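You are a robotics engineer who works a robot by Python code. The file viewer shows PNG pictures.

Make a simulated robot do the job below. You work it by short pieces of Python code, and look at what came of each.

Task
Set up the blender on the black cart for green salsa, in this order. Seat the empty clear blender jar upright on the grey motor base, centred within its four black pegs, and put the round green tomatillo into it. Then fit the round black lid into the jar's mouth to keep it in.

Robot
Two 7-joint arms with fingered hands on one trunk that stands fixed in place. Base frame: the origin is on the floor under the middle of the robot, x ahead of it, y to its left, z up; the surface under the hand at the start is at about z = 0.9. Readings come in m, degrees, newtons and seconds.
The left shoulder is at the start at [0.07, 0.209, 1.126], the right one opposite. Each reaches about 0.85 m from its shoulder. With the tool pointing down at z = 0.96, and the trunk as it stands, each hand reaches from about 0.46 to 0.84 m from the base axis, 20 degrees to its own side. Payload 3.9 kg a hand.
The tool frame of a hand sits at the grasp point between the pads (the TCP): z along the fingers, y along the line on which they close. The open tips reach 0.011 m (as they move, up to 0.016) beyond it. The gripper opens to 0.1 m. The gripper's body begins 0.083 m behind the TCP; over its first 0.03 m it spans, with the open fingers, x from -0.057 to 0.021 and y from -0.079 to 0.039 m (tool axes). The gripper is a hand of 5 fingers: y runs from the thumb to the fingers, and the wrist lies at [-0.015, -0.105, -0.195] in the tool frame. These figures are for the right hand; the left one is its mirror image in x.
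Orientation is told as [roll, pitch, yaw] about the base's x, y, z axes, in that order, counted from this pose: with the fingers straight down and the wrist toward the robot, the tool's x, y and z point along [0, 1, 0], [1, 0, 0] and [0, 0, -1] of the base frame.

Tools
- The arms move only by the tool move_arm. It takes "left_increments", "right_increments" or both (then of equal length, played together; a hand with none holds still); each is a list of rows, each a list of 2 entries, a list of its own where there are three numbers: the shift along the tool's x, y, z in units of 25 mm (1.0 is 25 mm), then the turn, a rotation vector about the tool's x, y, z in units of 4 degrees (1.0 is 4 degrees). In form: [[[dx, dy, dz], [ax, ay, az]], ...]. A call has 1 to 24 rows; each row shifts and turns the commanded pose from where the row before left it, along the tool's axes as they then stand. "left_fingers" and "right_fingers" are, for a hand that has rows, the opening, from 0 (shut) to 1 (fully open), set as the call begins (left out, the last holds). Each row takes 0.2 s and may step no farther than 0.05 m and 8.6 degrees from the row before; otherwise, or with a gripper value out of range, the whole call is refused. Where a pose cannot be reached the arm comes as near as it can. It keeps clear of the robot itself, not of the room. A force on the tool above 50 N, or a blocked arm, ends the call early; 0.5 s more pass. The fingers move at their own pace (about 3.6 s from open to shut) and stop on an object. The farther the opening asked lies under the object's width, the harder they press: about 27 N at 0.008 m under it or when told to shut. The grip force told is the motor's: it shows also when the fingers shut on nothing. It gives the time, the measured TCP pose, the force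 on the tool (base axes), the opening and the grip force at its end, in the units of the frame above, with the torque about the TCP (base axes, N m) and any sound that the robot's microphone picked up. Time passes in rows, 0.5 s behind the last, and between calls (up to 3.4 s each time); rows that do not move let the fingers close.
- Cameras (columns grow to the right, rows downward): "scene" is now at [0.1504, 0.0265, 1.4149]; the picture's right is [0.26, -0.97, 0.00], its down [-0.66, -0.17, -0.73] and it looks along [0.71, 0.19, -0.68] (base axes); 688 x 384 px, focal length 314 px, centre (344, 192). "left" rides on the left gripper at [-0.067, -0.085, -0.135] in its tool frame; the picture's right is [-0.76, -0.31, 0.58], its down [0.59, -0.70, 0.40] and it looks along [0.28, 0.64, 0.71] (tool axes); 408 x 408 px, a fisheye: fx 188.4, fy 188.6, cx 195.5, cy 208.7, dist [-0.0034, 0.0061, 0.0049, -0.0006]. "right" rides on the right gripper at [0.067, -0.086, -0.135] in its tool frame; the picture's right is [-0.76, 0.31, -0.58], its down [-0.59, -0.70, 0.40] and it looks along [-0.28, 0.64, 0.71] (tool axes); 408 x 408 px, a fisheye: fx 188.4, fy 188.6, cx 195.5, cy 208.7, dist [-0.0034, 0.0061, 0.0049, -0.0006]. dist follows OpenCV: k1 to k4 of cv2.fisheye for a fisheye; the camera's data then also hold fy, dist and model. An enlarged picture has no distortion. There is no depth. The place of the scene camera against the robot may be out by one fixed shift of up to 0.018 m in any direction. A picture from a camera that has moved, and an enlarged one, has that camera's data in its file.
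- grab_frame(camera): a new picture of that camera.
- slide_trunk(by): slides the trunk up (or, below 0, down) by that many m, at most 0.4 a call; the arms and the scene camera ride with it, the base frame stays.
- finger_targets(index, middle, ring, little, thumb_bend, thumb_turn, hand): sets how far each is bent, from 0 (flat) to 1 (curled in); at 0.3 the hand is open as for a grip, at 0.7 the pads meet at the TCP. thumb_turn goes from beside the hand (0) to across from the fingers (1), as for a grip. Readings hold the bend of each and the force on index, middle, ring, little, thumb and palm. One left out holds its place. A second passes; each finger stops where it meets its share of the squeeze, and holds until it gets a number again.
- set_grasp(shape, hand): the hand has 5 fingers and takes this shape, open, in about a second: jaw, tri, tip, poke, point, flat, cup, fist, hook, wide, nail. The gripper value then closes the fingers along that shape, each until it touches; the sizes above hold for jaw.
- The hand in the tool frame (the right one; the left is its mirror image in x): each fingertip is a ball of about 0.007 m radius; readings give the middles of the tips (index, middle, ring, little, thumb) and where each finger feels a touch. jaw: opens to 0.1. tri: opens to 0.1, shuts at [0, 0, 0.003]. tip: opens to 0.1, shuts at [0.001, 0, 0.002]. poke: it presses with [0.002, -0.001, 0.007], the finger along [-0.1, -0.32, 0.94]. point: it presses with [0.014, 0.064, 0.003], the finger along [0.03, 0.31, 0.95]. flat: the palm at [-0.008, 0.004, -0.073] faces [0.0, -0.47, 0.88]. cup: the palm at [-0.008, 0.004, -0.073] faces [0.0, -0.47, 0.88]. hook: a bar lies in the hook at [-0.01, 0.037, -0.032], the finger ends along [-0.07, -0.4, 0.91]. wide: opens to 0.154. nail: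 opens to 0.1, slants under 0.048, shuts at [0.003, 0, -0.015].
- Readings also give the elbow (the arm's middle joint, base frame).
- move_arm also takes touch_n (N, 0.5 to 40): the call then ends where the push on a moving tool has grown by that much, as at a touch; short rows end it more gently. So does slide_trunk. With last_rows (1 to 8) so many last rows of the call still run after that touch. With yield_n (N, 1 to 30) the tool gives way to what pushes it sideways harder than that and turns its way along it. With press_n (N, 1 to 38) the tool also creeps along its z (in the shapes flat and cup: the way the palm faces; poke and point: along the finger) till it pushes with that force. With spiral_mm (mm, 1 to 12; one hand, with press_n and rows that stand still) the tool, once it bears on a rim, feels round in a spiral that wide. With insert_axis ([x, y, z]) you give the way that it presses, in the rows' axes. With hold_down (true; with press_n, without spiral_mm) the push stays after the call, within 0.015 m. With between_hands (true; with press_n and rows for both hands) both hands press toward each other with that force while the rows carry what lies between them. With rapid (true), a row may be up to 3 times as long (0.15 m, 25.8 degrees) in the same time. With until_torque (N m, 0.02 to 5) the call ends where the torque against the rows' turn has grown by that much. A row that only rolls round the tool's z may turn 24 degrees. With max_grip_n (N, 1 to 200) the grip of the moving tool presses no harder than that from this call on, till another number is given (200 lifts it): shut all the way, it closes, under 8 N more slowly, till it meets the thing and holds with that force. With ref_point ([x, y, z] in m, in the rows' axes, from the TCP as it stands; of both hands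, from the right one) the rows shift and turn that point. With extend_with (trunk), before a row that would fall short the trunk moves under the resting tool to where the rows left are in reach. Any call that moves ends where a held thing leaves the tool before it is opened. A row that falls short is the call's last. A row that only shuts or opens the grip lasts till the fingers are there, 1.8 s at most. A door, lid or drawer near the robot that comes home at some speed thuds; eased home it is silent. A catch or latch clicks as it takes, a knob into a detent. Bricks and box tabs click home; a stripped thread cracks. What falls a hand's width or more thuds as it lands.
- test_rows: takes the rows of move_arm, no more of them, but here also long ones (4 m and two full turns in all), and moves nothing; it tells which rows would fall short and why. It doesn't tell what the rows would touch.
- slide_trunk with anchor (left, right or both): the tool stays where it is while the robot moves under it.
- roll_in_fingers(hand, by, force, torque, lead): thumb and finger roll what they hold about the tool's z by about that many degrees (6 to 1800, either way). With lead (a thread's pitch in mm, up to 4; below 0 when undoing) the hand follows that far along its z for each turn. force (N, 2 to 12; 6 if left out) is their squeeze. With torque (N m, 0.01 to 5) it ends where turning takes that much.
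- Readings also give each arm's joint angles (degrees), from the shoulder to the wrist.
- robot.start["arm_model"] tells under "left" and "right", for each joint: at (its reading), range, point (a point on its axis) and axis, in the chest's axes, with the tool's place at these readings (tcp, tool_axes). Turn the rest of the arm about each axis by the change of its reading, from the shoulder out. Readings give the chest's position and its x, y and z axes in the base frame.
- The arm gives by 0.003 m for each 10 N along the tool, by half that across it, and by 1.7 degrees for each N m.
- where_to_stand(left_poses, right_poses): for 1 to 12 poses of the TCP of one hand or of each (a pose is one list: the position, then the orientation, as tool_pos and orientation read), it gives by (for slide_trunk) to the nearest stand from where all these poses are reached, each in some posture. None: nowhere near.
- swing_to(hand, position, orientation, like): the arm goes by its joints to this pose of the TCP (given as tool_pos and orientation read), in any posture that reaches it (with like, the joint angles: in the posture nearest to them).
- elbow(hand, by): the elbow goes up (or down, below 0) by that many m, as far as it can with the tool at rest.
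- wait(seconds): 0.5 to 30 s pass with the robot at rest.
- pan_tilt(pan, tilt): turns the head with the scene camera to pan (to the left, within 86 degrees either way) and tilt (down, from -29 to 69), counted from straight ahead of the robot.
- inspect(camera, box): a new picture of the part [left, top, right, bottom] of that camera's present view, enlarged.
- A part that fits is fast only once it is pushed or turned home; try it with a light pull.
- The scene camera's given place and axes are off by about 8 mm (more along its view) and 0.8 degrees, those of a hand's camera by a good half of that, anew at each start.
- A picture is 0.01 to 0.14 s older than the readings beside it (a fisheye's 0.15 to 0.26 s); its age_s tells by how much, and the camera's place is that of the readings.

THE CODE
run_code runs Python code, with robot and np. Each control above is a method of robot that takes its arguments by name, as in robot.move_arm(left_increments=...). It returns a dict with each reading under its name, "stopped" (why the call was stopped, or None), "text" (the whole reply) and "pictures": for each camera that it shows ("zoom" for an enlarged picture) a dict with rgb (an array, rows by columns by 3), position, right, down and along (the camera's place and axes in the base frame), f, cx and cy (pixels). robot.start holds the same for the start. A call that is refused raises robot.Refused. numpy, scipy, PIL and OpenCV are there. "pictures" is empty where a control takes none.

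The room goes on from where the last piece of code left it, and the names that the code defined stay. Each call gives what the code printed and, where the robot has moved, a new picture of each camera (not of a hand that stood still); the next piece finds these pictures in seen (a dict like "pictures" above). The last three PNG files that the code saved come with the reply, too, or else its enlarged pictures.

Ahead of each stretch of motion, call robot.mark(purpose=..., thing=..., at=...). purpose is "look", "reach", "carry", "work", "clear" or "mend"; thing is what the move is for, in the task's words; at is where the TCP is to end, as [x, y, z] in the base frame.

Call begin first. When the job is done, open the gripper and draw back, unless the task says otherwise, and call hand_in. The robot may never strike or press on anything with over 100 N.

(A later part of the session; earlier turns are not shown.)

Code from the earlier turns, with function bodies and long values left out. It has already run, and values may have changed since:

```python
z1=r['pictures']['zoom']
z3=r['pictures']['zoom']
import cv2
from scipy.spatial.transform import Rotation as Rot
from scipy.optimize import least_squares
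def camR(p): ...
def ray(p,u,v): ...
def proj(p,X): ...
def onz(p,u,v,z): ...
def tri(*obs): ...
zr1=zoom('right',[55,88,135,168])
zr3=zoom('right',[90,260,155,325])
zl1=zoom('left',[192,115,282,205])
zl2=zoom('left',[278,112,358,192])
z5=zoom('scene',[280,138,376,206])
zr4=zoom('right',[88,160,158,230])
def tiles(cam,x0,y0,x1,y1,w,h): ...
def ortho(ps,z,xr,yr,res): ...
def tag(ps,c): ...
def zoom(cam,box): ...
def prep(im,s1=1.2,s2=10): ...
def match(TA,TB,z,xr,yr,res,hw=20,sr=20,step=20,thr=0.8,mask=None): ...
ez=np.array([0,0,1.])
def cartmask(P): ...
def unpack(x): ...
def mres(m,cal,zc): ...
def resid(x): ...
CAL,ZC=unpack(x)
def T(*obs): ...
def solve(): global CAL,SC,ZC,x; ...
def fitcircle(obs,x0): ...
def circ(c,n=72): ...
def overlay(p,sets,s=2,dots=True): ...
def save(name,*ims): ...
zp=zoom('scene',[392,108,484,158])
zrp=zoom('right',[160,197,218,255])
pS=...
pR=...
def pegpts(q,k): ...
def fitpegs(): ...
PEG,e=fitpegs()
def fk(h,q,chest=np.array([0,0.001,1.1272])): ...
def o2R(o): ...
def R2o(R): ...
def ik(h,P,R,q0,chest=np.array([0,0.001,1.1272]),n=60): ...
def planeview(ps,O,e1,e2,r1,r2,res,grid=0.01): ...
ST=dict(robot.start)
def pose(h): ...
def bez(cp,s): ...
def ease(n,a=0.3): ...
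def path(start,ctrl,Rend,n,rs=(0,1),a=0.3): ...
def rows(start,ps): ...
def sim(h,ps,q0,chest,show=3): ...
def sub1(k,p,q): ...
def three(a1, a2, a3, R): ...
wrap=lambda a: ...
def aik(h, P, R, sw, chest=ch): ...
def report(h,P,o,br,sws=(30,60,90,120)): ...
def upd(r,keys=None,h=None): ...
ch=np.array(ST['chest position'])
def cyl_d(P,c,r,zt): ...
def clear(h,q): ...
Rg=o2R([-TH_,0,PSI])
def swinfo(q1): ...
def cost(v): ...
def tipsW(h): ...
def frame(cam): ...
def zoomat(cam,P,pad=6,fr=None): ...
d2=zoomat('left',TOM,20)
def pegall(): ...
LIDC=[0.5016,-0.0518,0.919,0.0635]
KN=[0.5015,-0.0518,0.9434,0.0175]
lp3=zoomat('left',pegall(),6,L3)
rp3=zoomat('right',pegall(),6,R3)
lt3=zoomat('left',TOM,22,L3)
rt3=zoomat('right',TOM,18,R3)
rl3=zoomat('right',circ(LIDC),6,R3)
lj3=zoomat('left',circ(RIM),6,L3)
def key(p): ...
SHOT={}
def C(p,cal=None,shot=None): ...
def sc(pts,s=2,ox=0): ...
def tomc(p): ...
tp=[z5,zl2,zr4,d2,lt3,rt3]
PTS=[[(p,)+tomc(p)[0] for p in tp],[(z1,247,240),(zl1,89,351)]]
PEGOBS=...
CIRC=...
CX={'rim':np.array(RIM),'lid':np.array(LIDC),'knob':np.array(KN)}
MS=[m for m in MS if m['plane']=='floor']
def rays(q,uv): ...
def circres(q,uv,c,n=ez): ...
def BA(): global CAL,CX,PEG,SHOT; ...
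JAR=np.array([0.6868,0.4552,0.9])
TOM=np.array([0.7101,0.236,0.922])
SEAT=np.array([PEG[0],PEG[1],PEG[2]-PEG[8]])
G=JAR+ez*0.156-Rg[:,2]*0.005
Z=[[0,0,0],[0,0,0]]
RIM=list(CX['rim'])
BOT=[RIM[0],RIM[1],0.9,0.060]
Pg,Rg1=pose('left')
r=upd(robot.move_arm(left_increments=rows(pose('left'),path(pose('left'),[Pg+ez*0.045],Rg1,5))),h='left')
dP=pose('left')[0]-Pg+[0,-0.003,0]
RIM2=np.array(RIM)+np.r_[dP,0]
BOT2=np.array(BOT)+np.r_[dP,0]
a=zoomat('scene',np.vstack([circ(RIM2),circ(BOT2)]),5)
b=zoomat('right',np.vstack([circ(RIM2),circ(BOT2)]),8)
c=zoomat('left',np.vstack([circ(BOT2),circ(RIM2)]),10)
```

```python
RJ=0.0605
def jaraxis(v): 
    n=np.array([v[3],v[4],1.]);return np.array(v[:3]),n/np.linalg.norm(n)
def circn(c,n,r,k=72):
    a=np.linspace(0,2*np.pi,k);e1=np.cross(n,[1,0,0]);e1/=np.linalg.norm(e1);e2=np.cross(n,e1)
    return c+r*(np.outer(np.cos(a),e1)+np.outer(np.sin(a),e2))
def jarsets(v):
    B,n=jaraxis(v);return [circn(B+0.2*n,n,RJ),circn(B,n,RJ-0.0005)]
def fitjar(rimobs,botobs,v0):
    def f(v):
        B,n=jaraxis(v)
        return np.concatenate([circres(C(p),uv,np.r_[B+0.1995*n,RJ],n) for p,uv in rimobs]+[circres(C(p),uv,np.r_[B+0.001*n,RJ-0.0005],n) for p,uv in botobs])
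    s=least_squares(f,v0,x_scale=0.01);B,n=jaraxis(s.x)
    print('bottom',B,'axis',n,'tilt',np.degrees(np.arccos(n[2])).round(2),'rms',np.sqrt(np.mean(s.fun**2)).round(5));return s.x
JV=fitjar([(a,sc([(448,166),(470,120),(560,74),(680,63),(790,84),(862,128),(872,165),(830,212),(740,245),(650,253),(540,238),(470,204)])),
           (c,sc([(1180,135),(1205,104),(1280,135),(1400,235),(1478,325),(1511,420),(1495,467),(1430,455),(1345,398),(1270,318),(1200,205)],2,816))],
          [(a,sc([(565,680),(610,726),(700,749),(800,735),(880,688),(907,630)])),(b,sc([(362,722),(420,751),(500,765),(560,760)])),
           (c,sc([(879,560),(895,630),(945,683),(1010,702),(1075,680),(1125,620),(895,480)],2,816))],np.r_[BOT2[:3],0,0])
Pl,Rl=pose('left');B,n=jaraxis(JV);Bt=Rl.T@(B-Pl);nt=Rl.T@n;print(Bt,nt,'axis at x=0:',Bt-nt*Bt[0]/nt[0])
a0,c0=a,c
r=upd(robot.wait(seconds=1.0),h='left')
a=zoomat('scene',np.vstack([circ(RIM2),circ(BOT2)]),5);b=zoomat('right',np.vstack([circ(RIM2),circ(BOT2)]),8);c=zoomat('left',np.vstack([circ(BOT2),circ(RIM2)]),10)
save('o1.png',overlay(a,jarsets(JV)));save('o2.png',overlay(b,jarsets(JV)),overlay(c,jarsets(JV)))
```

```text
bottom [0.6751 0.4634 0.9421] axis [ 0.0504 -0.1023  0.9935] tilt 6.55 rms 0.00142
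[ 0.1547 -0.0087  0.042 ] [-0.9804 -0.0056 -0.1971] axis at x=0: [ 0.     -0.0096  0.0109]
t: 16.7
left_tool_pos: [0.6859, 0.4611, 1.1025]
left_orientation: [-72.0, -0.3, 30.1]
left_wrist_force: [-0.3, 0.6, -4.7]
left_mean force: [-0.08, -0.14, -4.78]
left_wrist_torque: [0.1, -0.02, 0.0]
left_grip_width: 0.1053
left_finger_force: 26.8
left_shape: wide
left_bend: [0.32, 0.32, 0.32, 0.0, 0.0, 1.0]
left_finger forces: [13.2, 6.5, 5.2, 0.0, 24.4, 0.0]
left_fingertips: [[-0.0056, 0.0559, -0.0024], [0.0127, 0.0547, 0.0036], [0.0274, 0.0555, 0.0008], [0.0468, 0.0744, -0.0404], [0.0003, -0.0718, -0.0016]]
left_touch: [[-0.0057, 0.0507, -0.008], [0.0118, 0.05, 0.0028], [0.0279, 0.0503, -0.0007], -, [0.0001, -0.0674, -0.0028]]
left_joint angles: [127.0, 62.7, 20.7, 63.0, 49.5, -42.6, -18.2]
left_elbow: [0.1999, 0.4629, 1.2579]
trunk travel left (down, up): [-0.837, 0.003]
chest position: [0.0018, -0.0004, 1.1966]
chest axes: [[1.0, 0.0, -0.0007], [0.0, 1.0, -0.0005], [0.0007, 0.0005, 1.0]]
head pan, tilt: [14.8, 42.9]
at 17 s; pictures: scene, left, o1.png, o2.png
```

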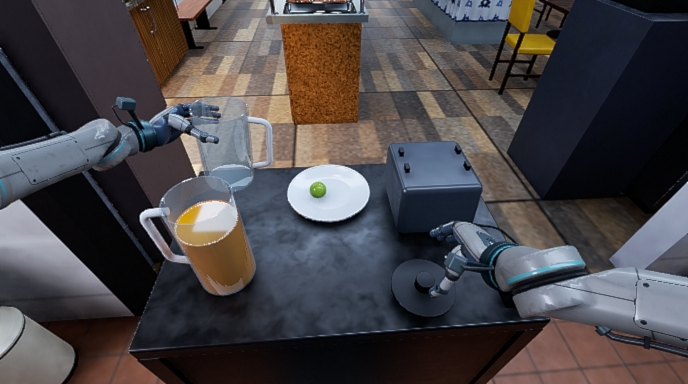

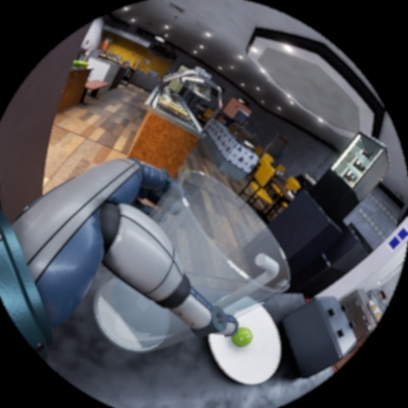

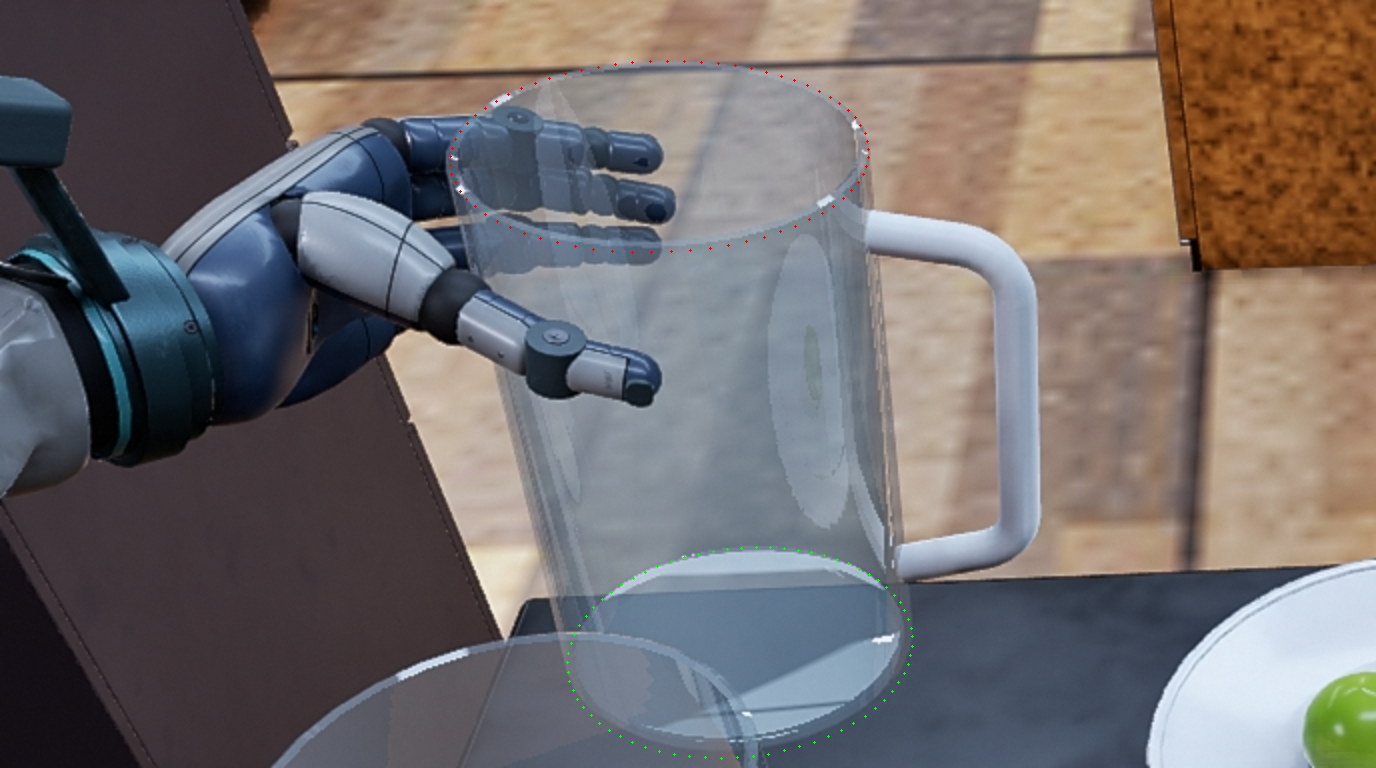

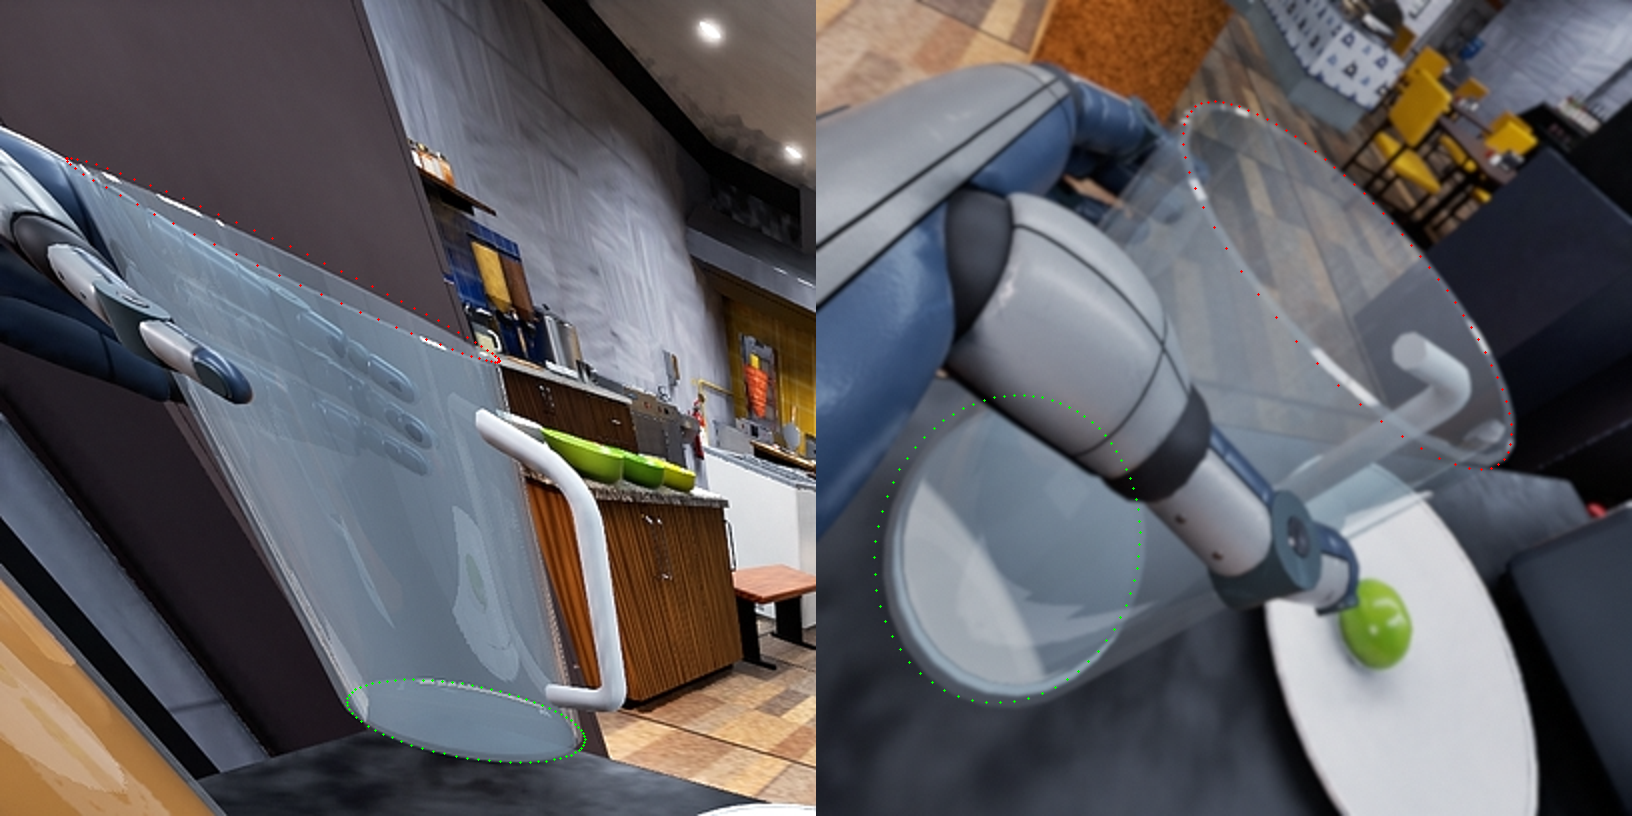

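```python
Rs=o2R([-80,0,3]);Ps=SEAT+ez*0.04-Rs@Bt
Pl,Rl=pose('left')
pl=path((Pl,Rl),[Pl+ez*0.2,Ps+[-0.01,0.16,0.03],Ps],Rs,22,rs=(0,0.8),a=0.35)
for P,R in pl[1::2]: print((P+R@Bt).round(3),end=' ')
print()
q=np.array(ST['left_joint angles'])
for i,(P,R) in enumerate(pl):
    q,e,pts=ik('left',P,R,q,ch)
    if i%3==0: print(q.round(0),round(e,4),clear('left',q)[1])
print(robot.test_rows(left_increments=rows((Pl,Rl),pl))['text'],max(np.linalg.norm(r[0]) for r in rows((Pl,Rl),pl)))
```

```text
[0.675 0.464 0.95 ] [0.677 0.458 0.981] [0.681 0.434 1.027] [0.691 0.383 1.066] [0.703 0.313 1.09 ] [0.717 0.231 1.101] [0.73  0.144 1.101] [0.741 0.062 1.095] [0.747 0.003 1.087] [ 0.749 -0.027  1.081] [ 0.75  -0.033  1.08 ] 
[127.  63.  20.  63.  49. -43. -18.] 0.0 {'jug': 0.098, 'jh': 0.068, 'jar': 0.017}
[131.  60.  18.  61.  47. -47. -10.] 0.0 {'jug': 0.112, 'jh': 0.089, 'jar': 0.023}
[136.  55.  17.  59.  46. -52.  -0.] 0.0 {'jug': 0.13, 'jh': 0.122, 'jar': 0.061}
[137.  48.  21.  63.  48. -50.   3.] 0.0 {'jug': 0.131, 'jh': 0.143, 'jar': 0.106}
[131.  39.  29.  64.  52. -45.  -0.] 0.0 {'jug': 0.127, 'jh': 0.161, 'jar': 0.147}
[123.  28.  38.  60.  56. -41.  -4.] 0.0 {'jug': 0.121, 'jh': 0.185, 'jar': 0.171}
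[120.  20.  42.  58.  58. -33.  -9.] 0.0 {'jug': 0.124, 'jh': 0.207, 'jar': 0.215}
[119.  18.  43.  58.  59. -31. -10.] 0.0 {'jug': 0.126, 'jh': 0.212, 'jar': 0.227}
every row is in reach
left fingertips at the last pose, as now bent (base frame): [[0.811, -0.016, 1.247], [0.81, -0.019, 1.229], [0.81, -0.014, 1.213], [0.826, 0.032, 1.202], [0.683, -0.022, 1.242]] 1.7038670340140982
at 17 s; pictures: scene
```

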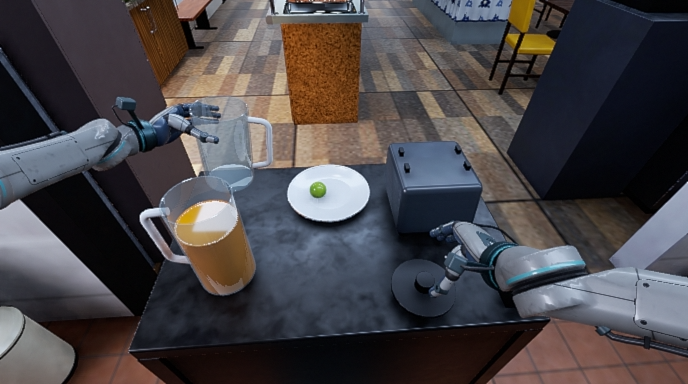

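```python
r=upd(robot.move_arm(left_increments=rows((Pl,Rl),pl)),h='left')
def jarnow():
    P,R=pose('left');n=R@nt;return np.r_[P+R@Bt,n[:2]/n[2]]
def jarpics(JV):
    global a,b,c
    js=jarsets(JV);P=np.vstack(js+[pegall()])
    a=zoomat('scene',P,5);b=zoomat('right',P,6);c=zoomat('left',P,6)
    save('o1.png',overlay(a,js+[pegall()],3)[:,500:1600]);save('o2.png',overlay(b,js+[pegall()]),overlay(c,js+[pegall()]))
JV=jarnow();print(JV);jarpics(JV)
```

```text
t: 21.6
left_tool_pos: [0.756, -0.02, 1.242]
left_orientation: [-80.1, -0.1, 2.8]
left_wrist_force: [0.5, -0.3, -4.9]
left_wrist_torque: [0.1, -0.03, -0.02]
left_grip_width: 0.1056
left_finger_force: 26.9
left_shape: wide
left_bend: [0.32, 0.32, 0.32, 0.0, 0.0, 1.0]
left_finger forces: [13.7, 7.6, 6.1, 0.1, 27.1, 0.0]
left_fingertips: [[-0.0058, 0.0561, -0.0001], [0.0127, 0.0547, 0.0036], [0.0274, 0.0555, 0.0008], [0.047, 0.0753, -0.0421], [0.0007, -0.0718, -0.0018]]
left_touch: [[-0.0071, 0.0515, -0.0076], [0.0109, 0.0499, 0.0035], [0.0287, 0.0498, -0.0006], -, [-0.0001, -0.0658, -0.0011]]
left_joint angles: [119.4, 17.8, 41.8, 58.1, 60.3, -31.3, -10.7]
left_elbow: [0.3247, 0.2782, 1.3134]
left joints allow a turn about the tool's z of: [50.0, -50.0]
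trunk travel left (down, up): [-0.837, 0.003]
chest position: [-0.0003, 0.0008, 1.1953]
chest axes: [[1.0, 0.0, -0.0008], [0.0, 1.0, 0.0001], [0.0008, -0.0001, 1.0]]
head pan, tilt: [14.8, 42.9]
[ 0.7483 -0.0352  1.0823 -0.0085  0.0252]
at 22 s; pictures: scene, left, o1.png, o2.png
```

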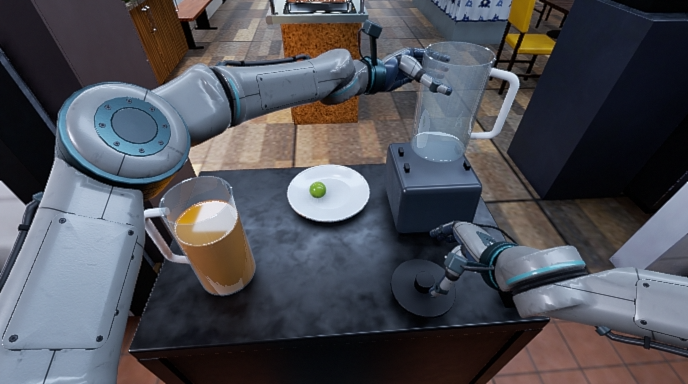

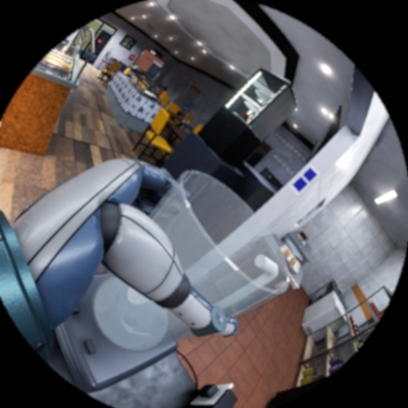

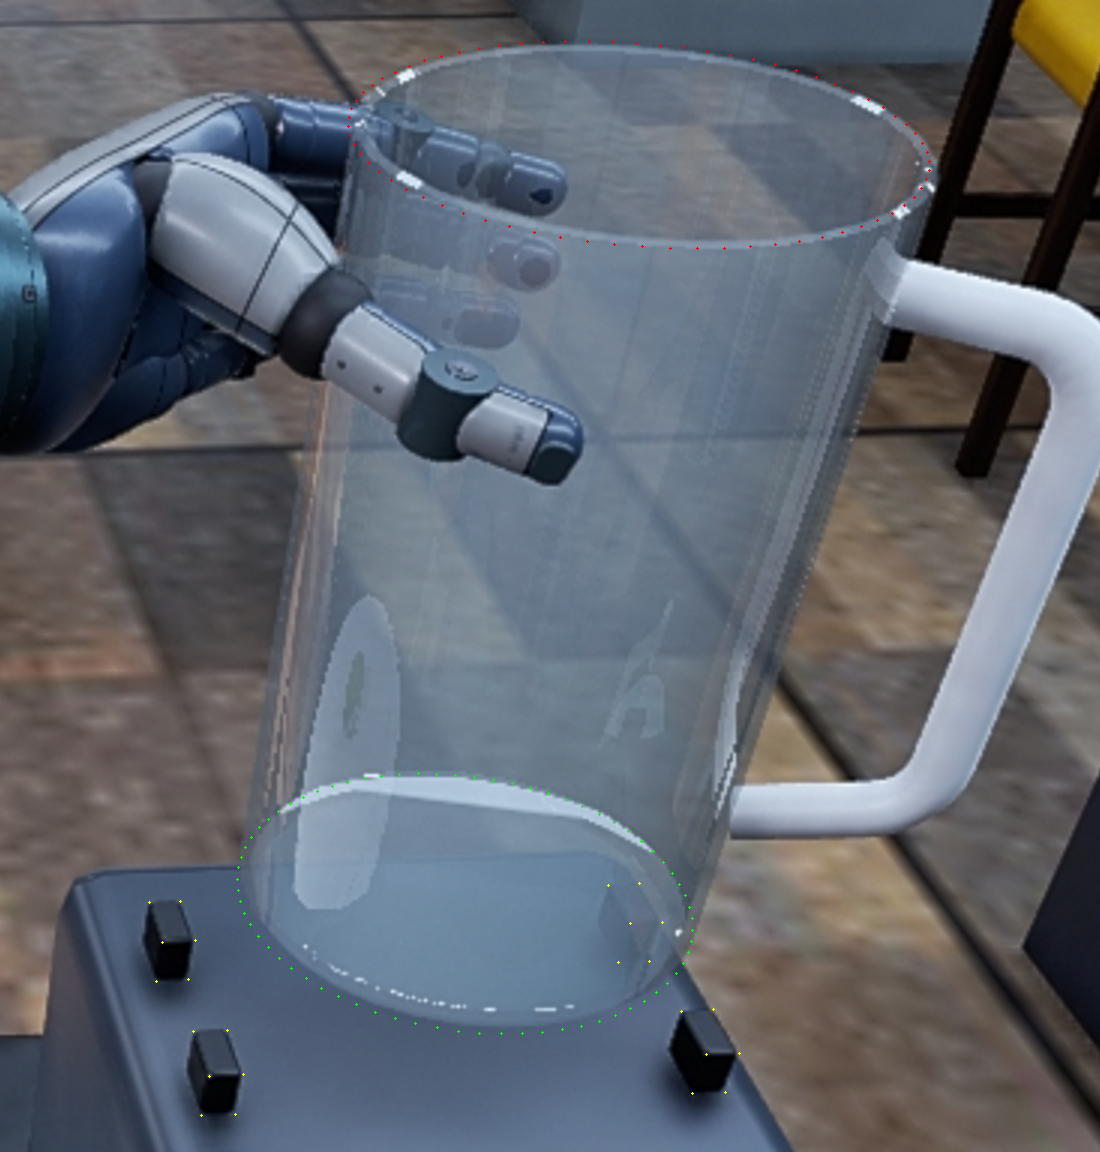

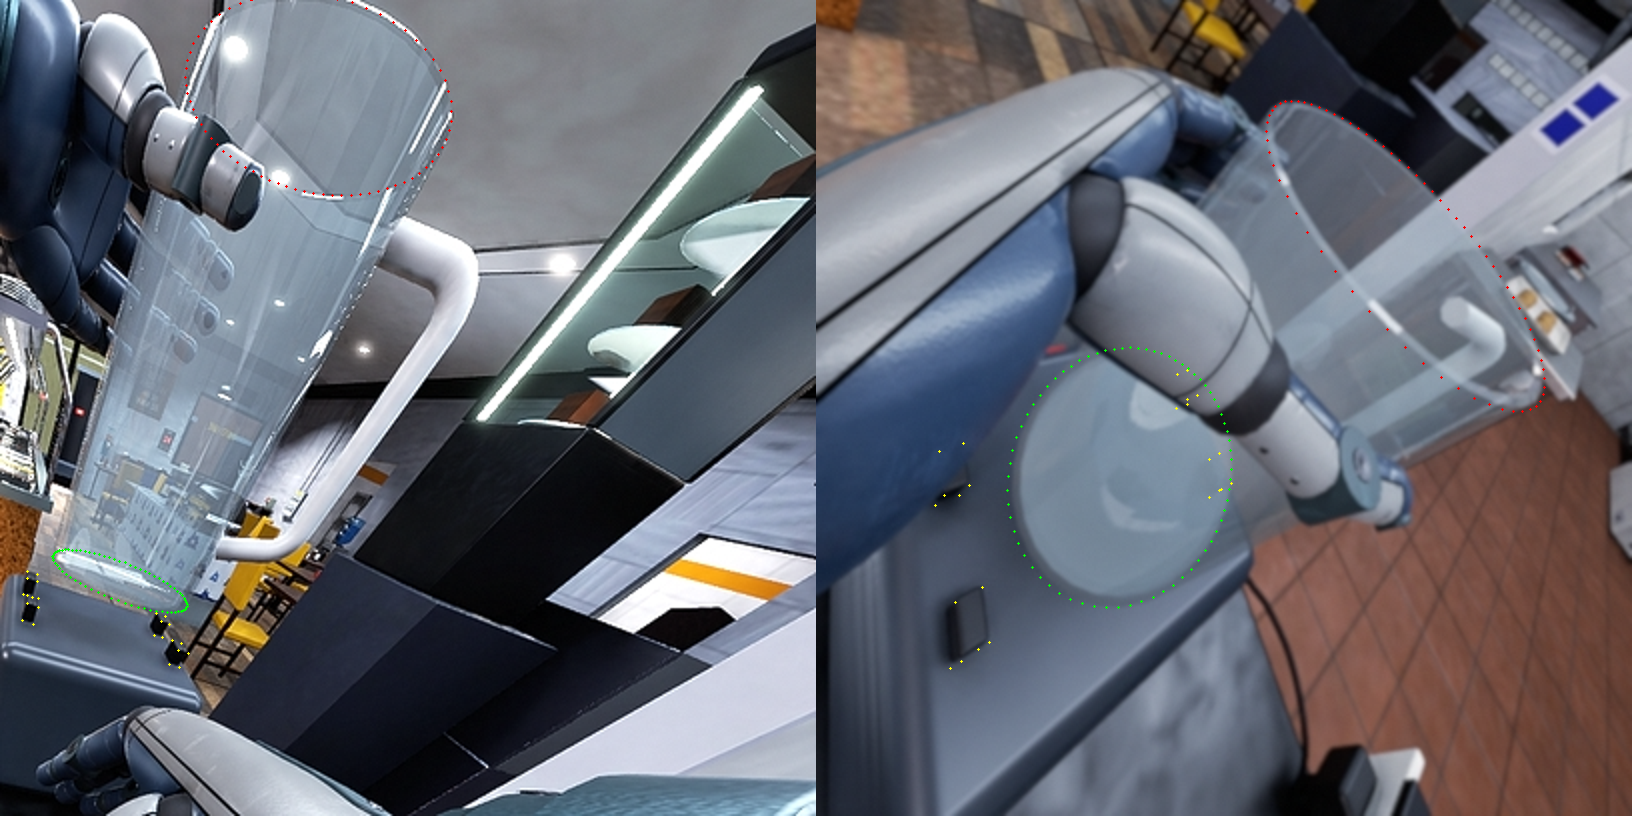

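```python
def fitjar(rimobs,botobs,v0):
    def f(v):
        B,n=jaraxis(v)
        return np.concatenate([circres(C(p),uv,np.r_[B+0.1995*n,v[5]],n) for p,uv in rimobs]+[circres(C(p),uv,np.r_[B+0.001*n,v[6]],n) for p,uv in botobs]+[[0.3*(v[5]-0.0602),0.3*(v[6]-0.058)]])
    s=least_squares(f,np.r_[v0[:5],0.06,0.058],x_scale=0.01);B,n=jaraxis(s.x)
    print('bottom',B,'top',B+0.2*n,'axis',n,'tilt',np.degrees(np.arccos(n[2])).round(2),'radii',s.x[5:],'rms',np.sqrt(np.mean(s.fun**2)).round(5));return s.x[:5]
JV=fitjar([(a,sc([(351,125),(400,72),(500,47),(610,42),(740,56),(870,98),(925,148),(936,185),(900,218),(820,241),(700,248),(560,236),(470,212),(398,181)],3,-500)),
           (b,sc([(187,90),(198,45),(218,12),(380,10),(420,42),(447,90),(445,145),(400,185),(335,198)])),
           (c,sc([(1266,125),(1288,101),(1350,124),(1440,203),(1500,280),(1540,370),(1528,406),(1470,390),(1370,308),(1285,185)],2,816))],
          [(a,sc([(243,890),(290,957),(380,1006),(500,1028),(600,1017),(670,977),(692,925)],3,-500)),
           (c,sc([(1011,490),(1028,550),(1065,590),(1115,605),(1165,592),(1207,550),(1230,480),(1030,410)],2,816))],JV)
Pl,Rl=pose('left');B,n=jaraxis(JV);Bt=Rl.T@(B-Pl);nt=Rl.T@n;print(Bt,nt,SEAT)
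```

```text
bottom [ 0.7483 -0.0352  1.0825] top [ 0.7474 -0.031   1.2825] axis [-0.0042  0.0211  0.9998] tilt 1.23 radii [0.0607 0.0594] rms 0.00052
[ 0.1545 -0.0087  0.042 ] [-0.9812 -0.0014 -0.1928] [ 0.7498 -0.0334  1.0402]
at 22 s; pictures: none, as the robot has not moved
```

```python
def level(R,n): 
    ax=np.cross(n,ez);return Rot.from_rotvec(ax/np.linalg.norm(ax)*np.arccos(n[2])).as_matrix()@R
Rs=level(Rl,n);Ps=SEAT-Rs@Bt
off=np.array([-0.0005,-0.0005,0])
pl=[]
for k,hh in enumerate([0.038,0.033,0.028,0.023,0.018,0.013,0.009,0.006,0.003,0.001,-0.001,-0.003,-0.005]):
    s_=min(1,(k+1)/4);R=Rl@Rot.from_rotvec(Rot.from_matrix(Rl.T@Rs).as_rotvec()*s_).as_matrix()
    Bk=B*(1-s_)+(SEAT+off)*s_;Bk[2]=SEAT[2]+hh;pl.append((Bk-R@Bt,R))
r=upd(robot.move_arm(left_increments=rows((Pl,Rl),pl),touch_n=4),h='left')
print(Ps);JV=jarnow();print(JV);jarpics(JV)
```

```text
t: 24.6
left_tool_pos: [0.7565, -0.0217, 1.1985]
left_orientation: [-78.8, 0.1, 2.8]
left_wrist_force: [-0.1, 0.8, -2.4]
left_wrist_torque: [0.18, -0.21, 0.06]
left_grip_width: 0.1056
left_finger_force: 27.3
left_shape: wide
left_bend: [0.33, 0.32, 0.32, 0.0, 0.0, 1.0]
left_finger forces: [13.7, 7.8, 6.3, 0.0, 27.3, 0.1]
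left_fingertips: [[-0.0058, 0.0561, -0.0001], [0.0108, 0.0547, 0.0043], [0.027, 0.0553, 0.0015], [0.047, 0.0753, -0.0421], [-0.0001, -0.0719, -0.0018]]
left_touch: [[-0.0074, 0.0499, -0.0075], [0.0109, 0.0504, 0.0034], [0.027, 0.0505, -0.0017], -, [0.0001, -0.0674, -0.0014]]
left_joint angles: [115.1, 18.7, 44.0, 58.8, 60.5, -29.8, -16.5]
left_elbow: [0.3349, 0.2804, 1.2934]
left joints allow a turn about the tool's z of: [50.0, -50.0]
trunk travel left (down, up): [-0.838, 0.002]
chest position: [-0.0008, 0.0009, 1.1953]
chest axes: [[1.0, 0.0, -0.0003], [0.0, 1.0, 0.0], [0.0003, 0.0, 1.0]]
head pan, tilt: [14.8, 42.9]
stopped in row 13 (left hand): the force on the tool changed by as much as was asked; the commanded pose now lies on the row's line, as far along as the tool got
[ 0.7582 -0.0216  1.1999]
[ 0.748  -0.0333  1.0388  0.0004 -0.0014]
at 25 s; pictures: scene, left, o1.png, o2.png
```

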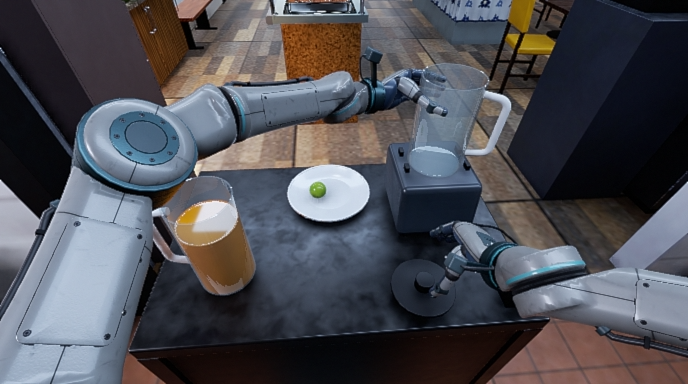

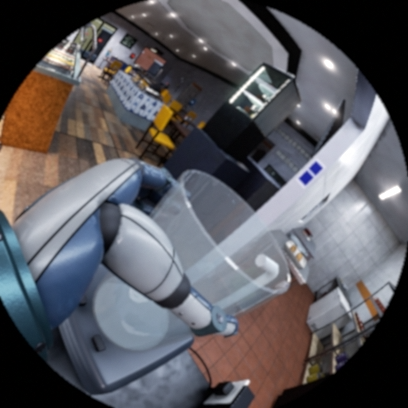

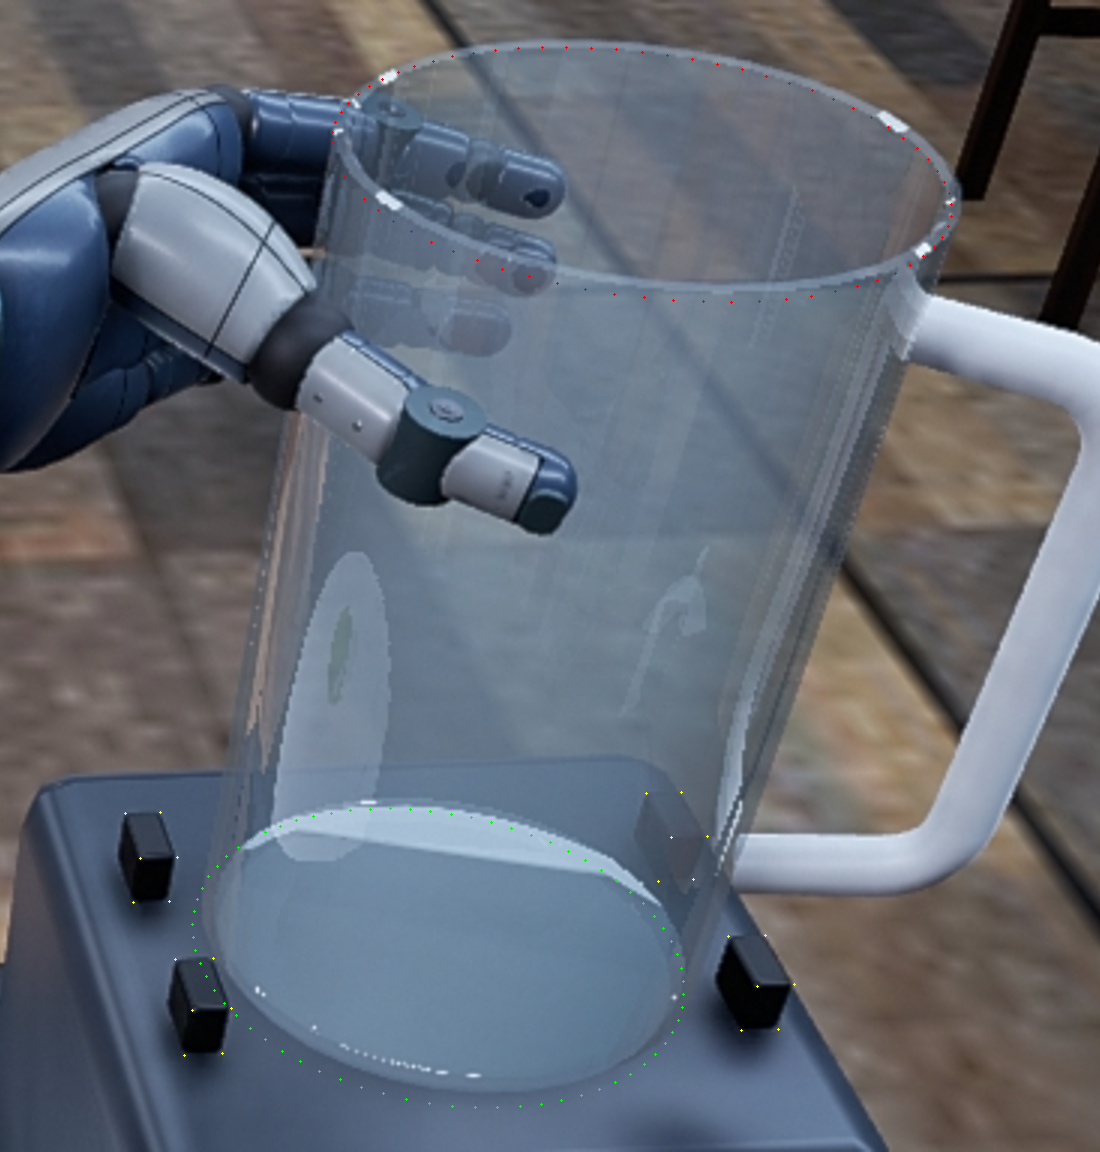

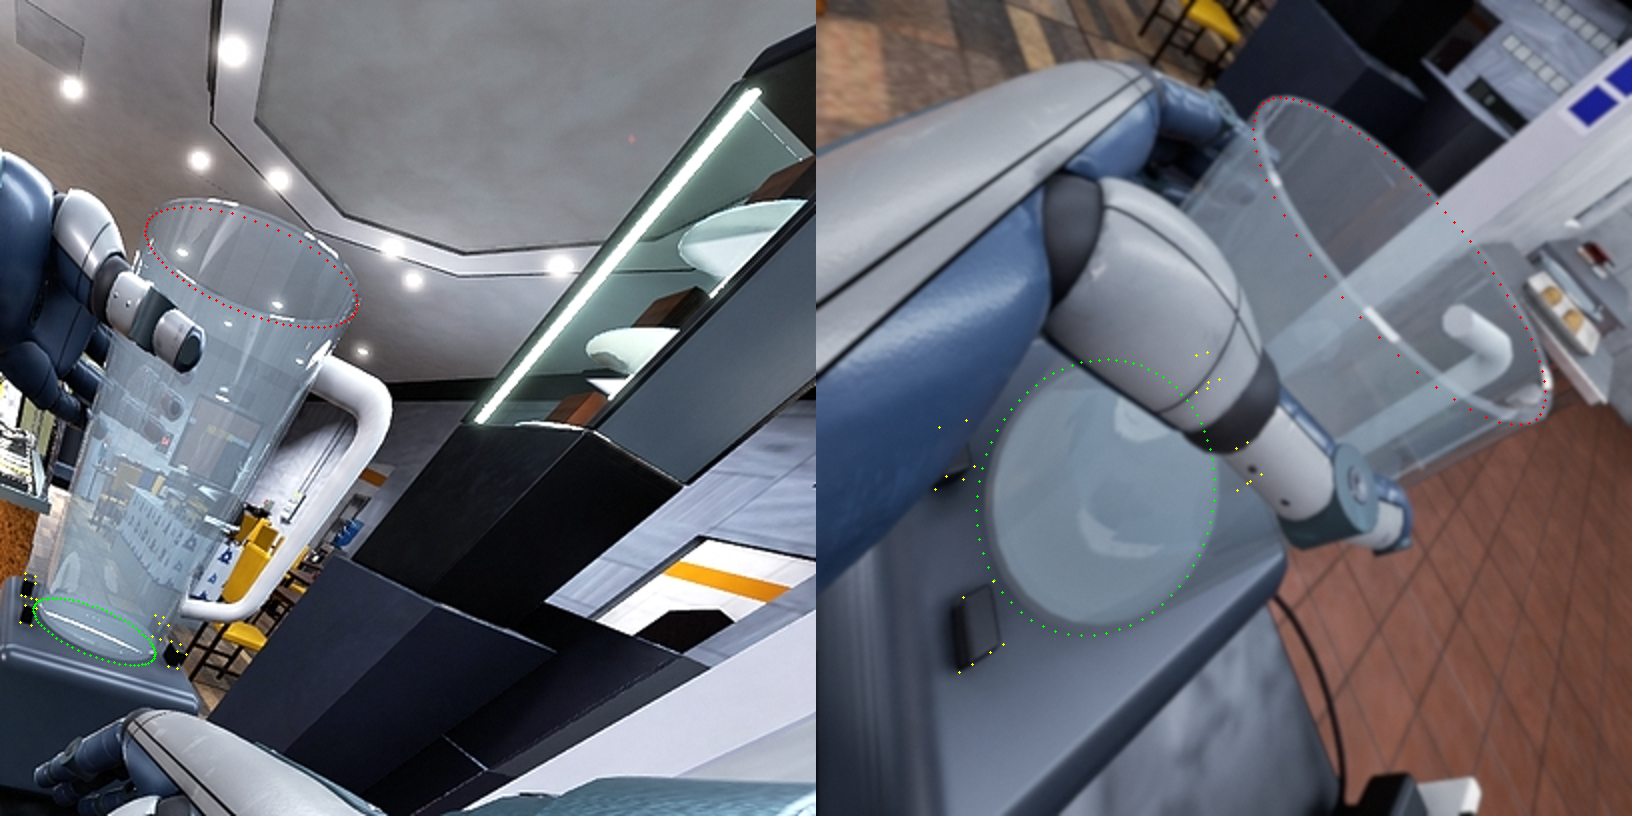

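```python
Pl,Rl=pose('left')
Rt=o2R([0,-3,0]);PT=TOM+ez*0.075+[0,-0.002,0]
pl=path((Pl,Rl),[Pl-Rl[:,2]*0.15,PT+[0.005,0,0.17],PT],Rt,18,rs=(0.15,1.0))
print(robot.test_rows(left_increments=rows((Pl,Rl),pl))['text'],max(np.linalg.norm(r[1]) for r in rows((Pl,Rl),pl)))
robot.mark(purpose='clear',thing='empty clear blender jar',at=Pl.round(3).tolist())
r=upd(robot.move_arm(left_increments=[Z],left_fingers=1.0),h='left')
if ST['left_grip_width']>0.14 and max(ST['left_finger forces'])<0.8:
    Pl,Rl=pose('left');pl=path((Pl,Rl),[Pl-Rl[:,2]*0.15,PT+[0.005,0,0.17],PT],Rt,18,rs=(0.15,1.0))
    robot.mark(purpose='reach',thing='round green tomatillo',at=(TOM+ez*0.007).round(3).tolist())
    r=robot.move_arm(left_increments=rows((Pl,Rl),pl));print(r['stopped'])
    r=upd(robot.set_grasp(shape='tri',hand='left'),h='left')
JV=np.r_[SEAT,0,0];js=jarsets(JV);P=np.vstack(js+[pegall()])
a=zoomat('scene',P,5);b=zoomat('right',P,6);c=zoomat('left',np.vstack([tipsW('left'),TOM]),25);d=zoomat('right',np.vstack([tipsW('left'),TOM]),20)
save('o1.png',overlay(a,js+[pegall()],3)[:,500:1600]);save('o2.png',overlay(b,js+[pegall()]));save('o3.png',overlay(c,[TOM,tipsW('left')]),overlay(d,[TOM,tipsW('left')]))
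```

```text
every row is in reach
left fingertips at the last pose, as now bent (base frame): [[0.766, 0.227, 1.002], [0.765, 0.244, 0.997], [0.765, 0.26, 1.0], [0.783, 0.28, 1.044], [0.638, 0.233, 0.996]] 1.7545520606981144
t: 26.1
left_tool_pos: [0.7562, -0.0213, 1.1984]
left_orientation: [-79.1, 0.4, 2.7]
left_wrist_force: [-0.3, 0.5, -0.4]
left_mean force: [-0.6, 0.56, -0.35]
left_wrist_torque: [-0.04, 0.0, -0.04]
left_grip_width: 0.151
left_finger_force: 0.0
left_shape: wide
left_bend: [0.11, 0.13, 0.1, 0.0, 0.0, 1.0]
left_finger forces: [0.0, 0.0, 0.0, 0.0, 0.7, 0.0]
left_fingertips: [[-0.0062, 0.0827, -0.0198], [0.0116, 0.0845, -0.0161], [0.026, 0.0834, -0.0195], [0.0469, 0.0758, -0.0435], [0.003, -0.0835, -0.013]]
left_touch: [-, -, -, -, [0.0027, -0.0506, -0.0279]]
left_joint angles: [115.0, 18.7, 44.0, 58.7, 60.5, -29.9, -16.2]
left_elbow: [0.3304, 0.283, 1.2932]
left joints allow a turn about the tool's z of: [50.0, -50.0]
trunk travel left (down, up): [-0.838, 0.002]
chest position: [0.0001, -0.0002, 1.1961]
chest axes: [[1.0, 0.0, 0.0], [0.0, 1.0, -0.0001], [0.0, 0.0001, 1.0]]
head pan, tilt: [14.8, 42.9]
None
t: 31.1
left_tool_pos: [0.7095, 0.2328, 0.9999]
left_orientation: [0.0, -3.3, 0.1]
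left_wrist_force: [0.6, 0.3, 0.4]
left_wrist_torque: [0.01, -0.03, -0.01]
left_grip_width: 0.0999
left_finger_force: 0.1
left_shape: tri
left_bend: [0.3, 0.29, 0.91, 0.89, 0.19, 1.0]
left_finger forces: [0.1, 0.0, 0.1, 0.1, 0.0, 0.0]
left_fingertips: [[-0.0094, 0.0559, 0.0], [0.0077, 0.059, 0.0028], [0.0244, -0.0145, -0.037], [0.0347, -0.0118, -0.0388], [-0.0012, -0.0585, 0.0034]]
left_joint angles: [131.2, 2.7, -3.4, 77.5, 18.0, -16.0, -12.4]
left_elbow: [0.3079, 0.2258, 1.3634]
trunk travel left (down, up): [-0.838, 0.002]
chest position: [0.0001, -0.0004, 1.1962]
chest axes: [[1.0, 0.0, 0.0], [0.0, 1.0, 0.0], [0.0, 0.0, 1.0]]
head pan, tilt: [14.8, 42.9]
at 31 s; pictures: scene, left, o1.png, o2.png, o3.png
```

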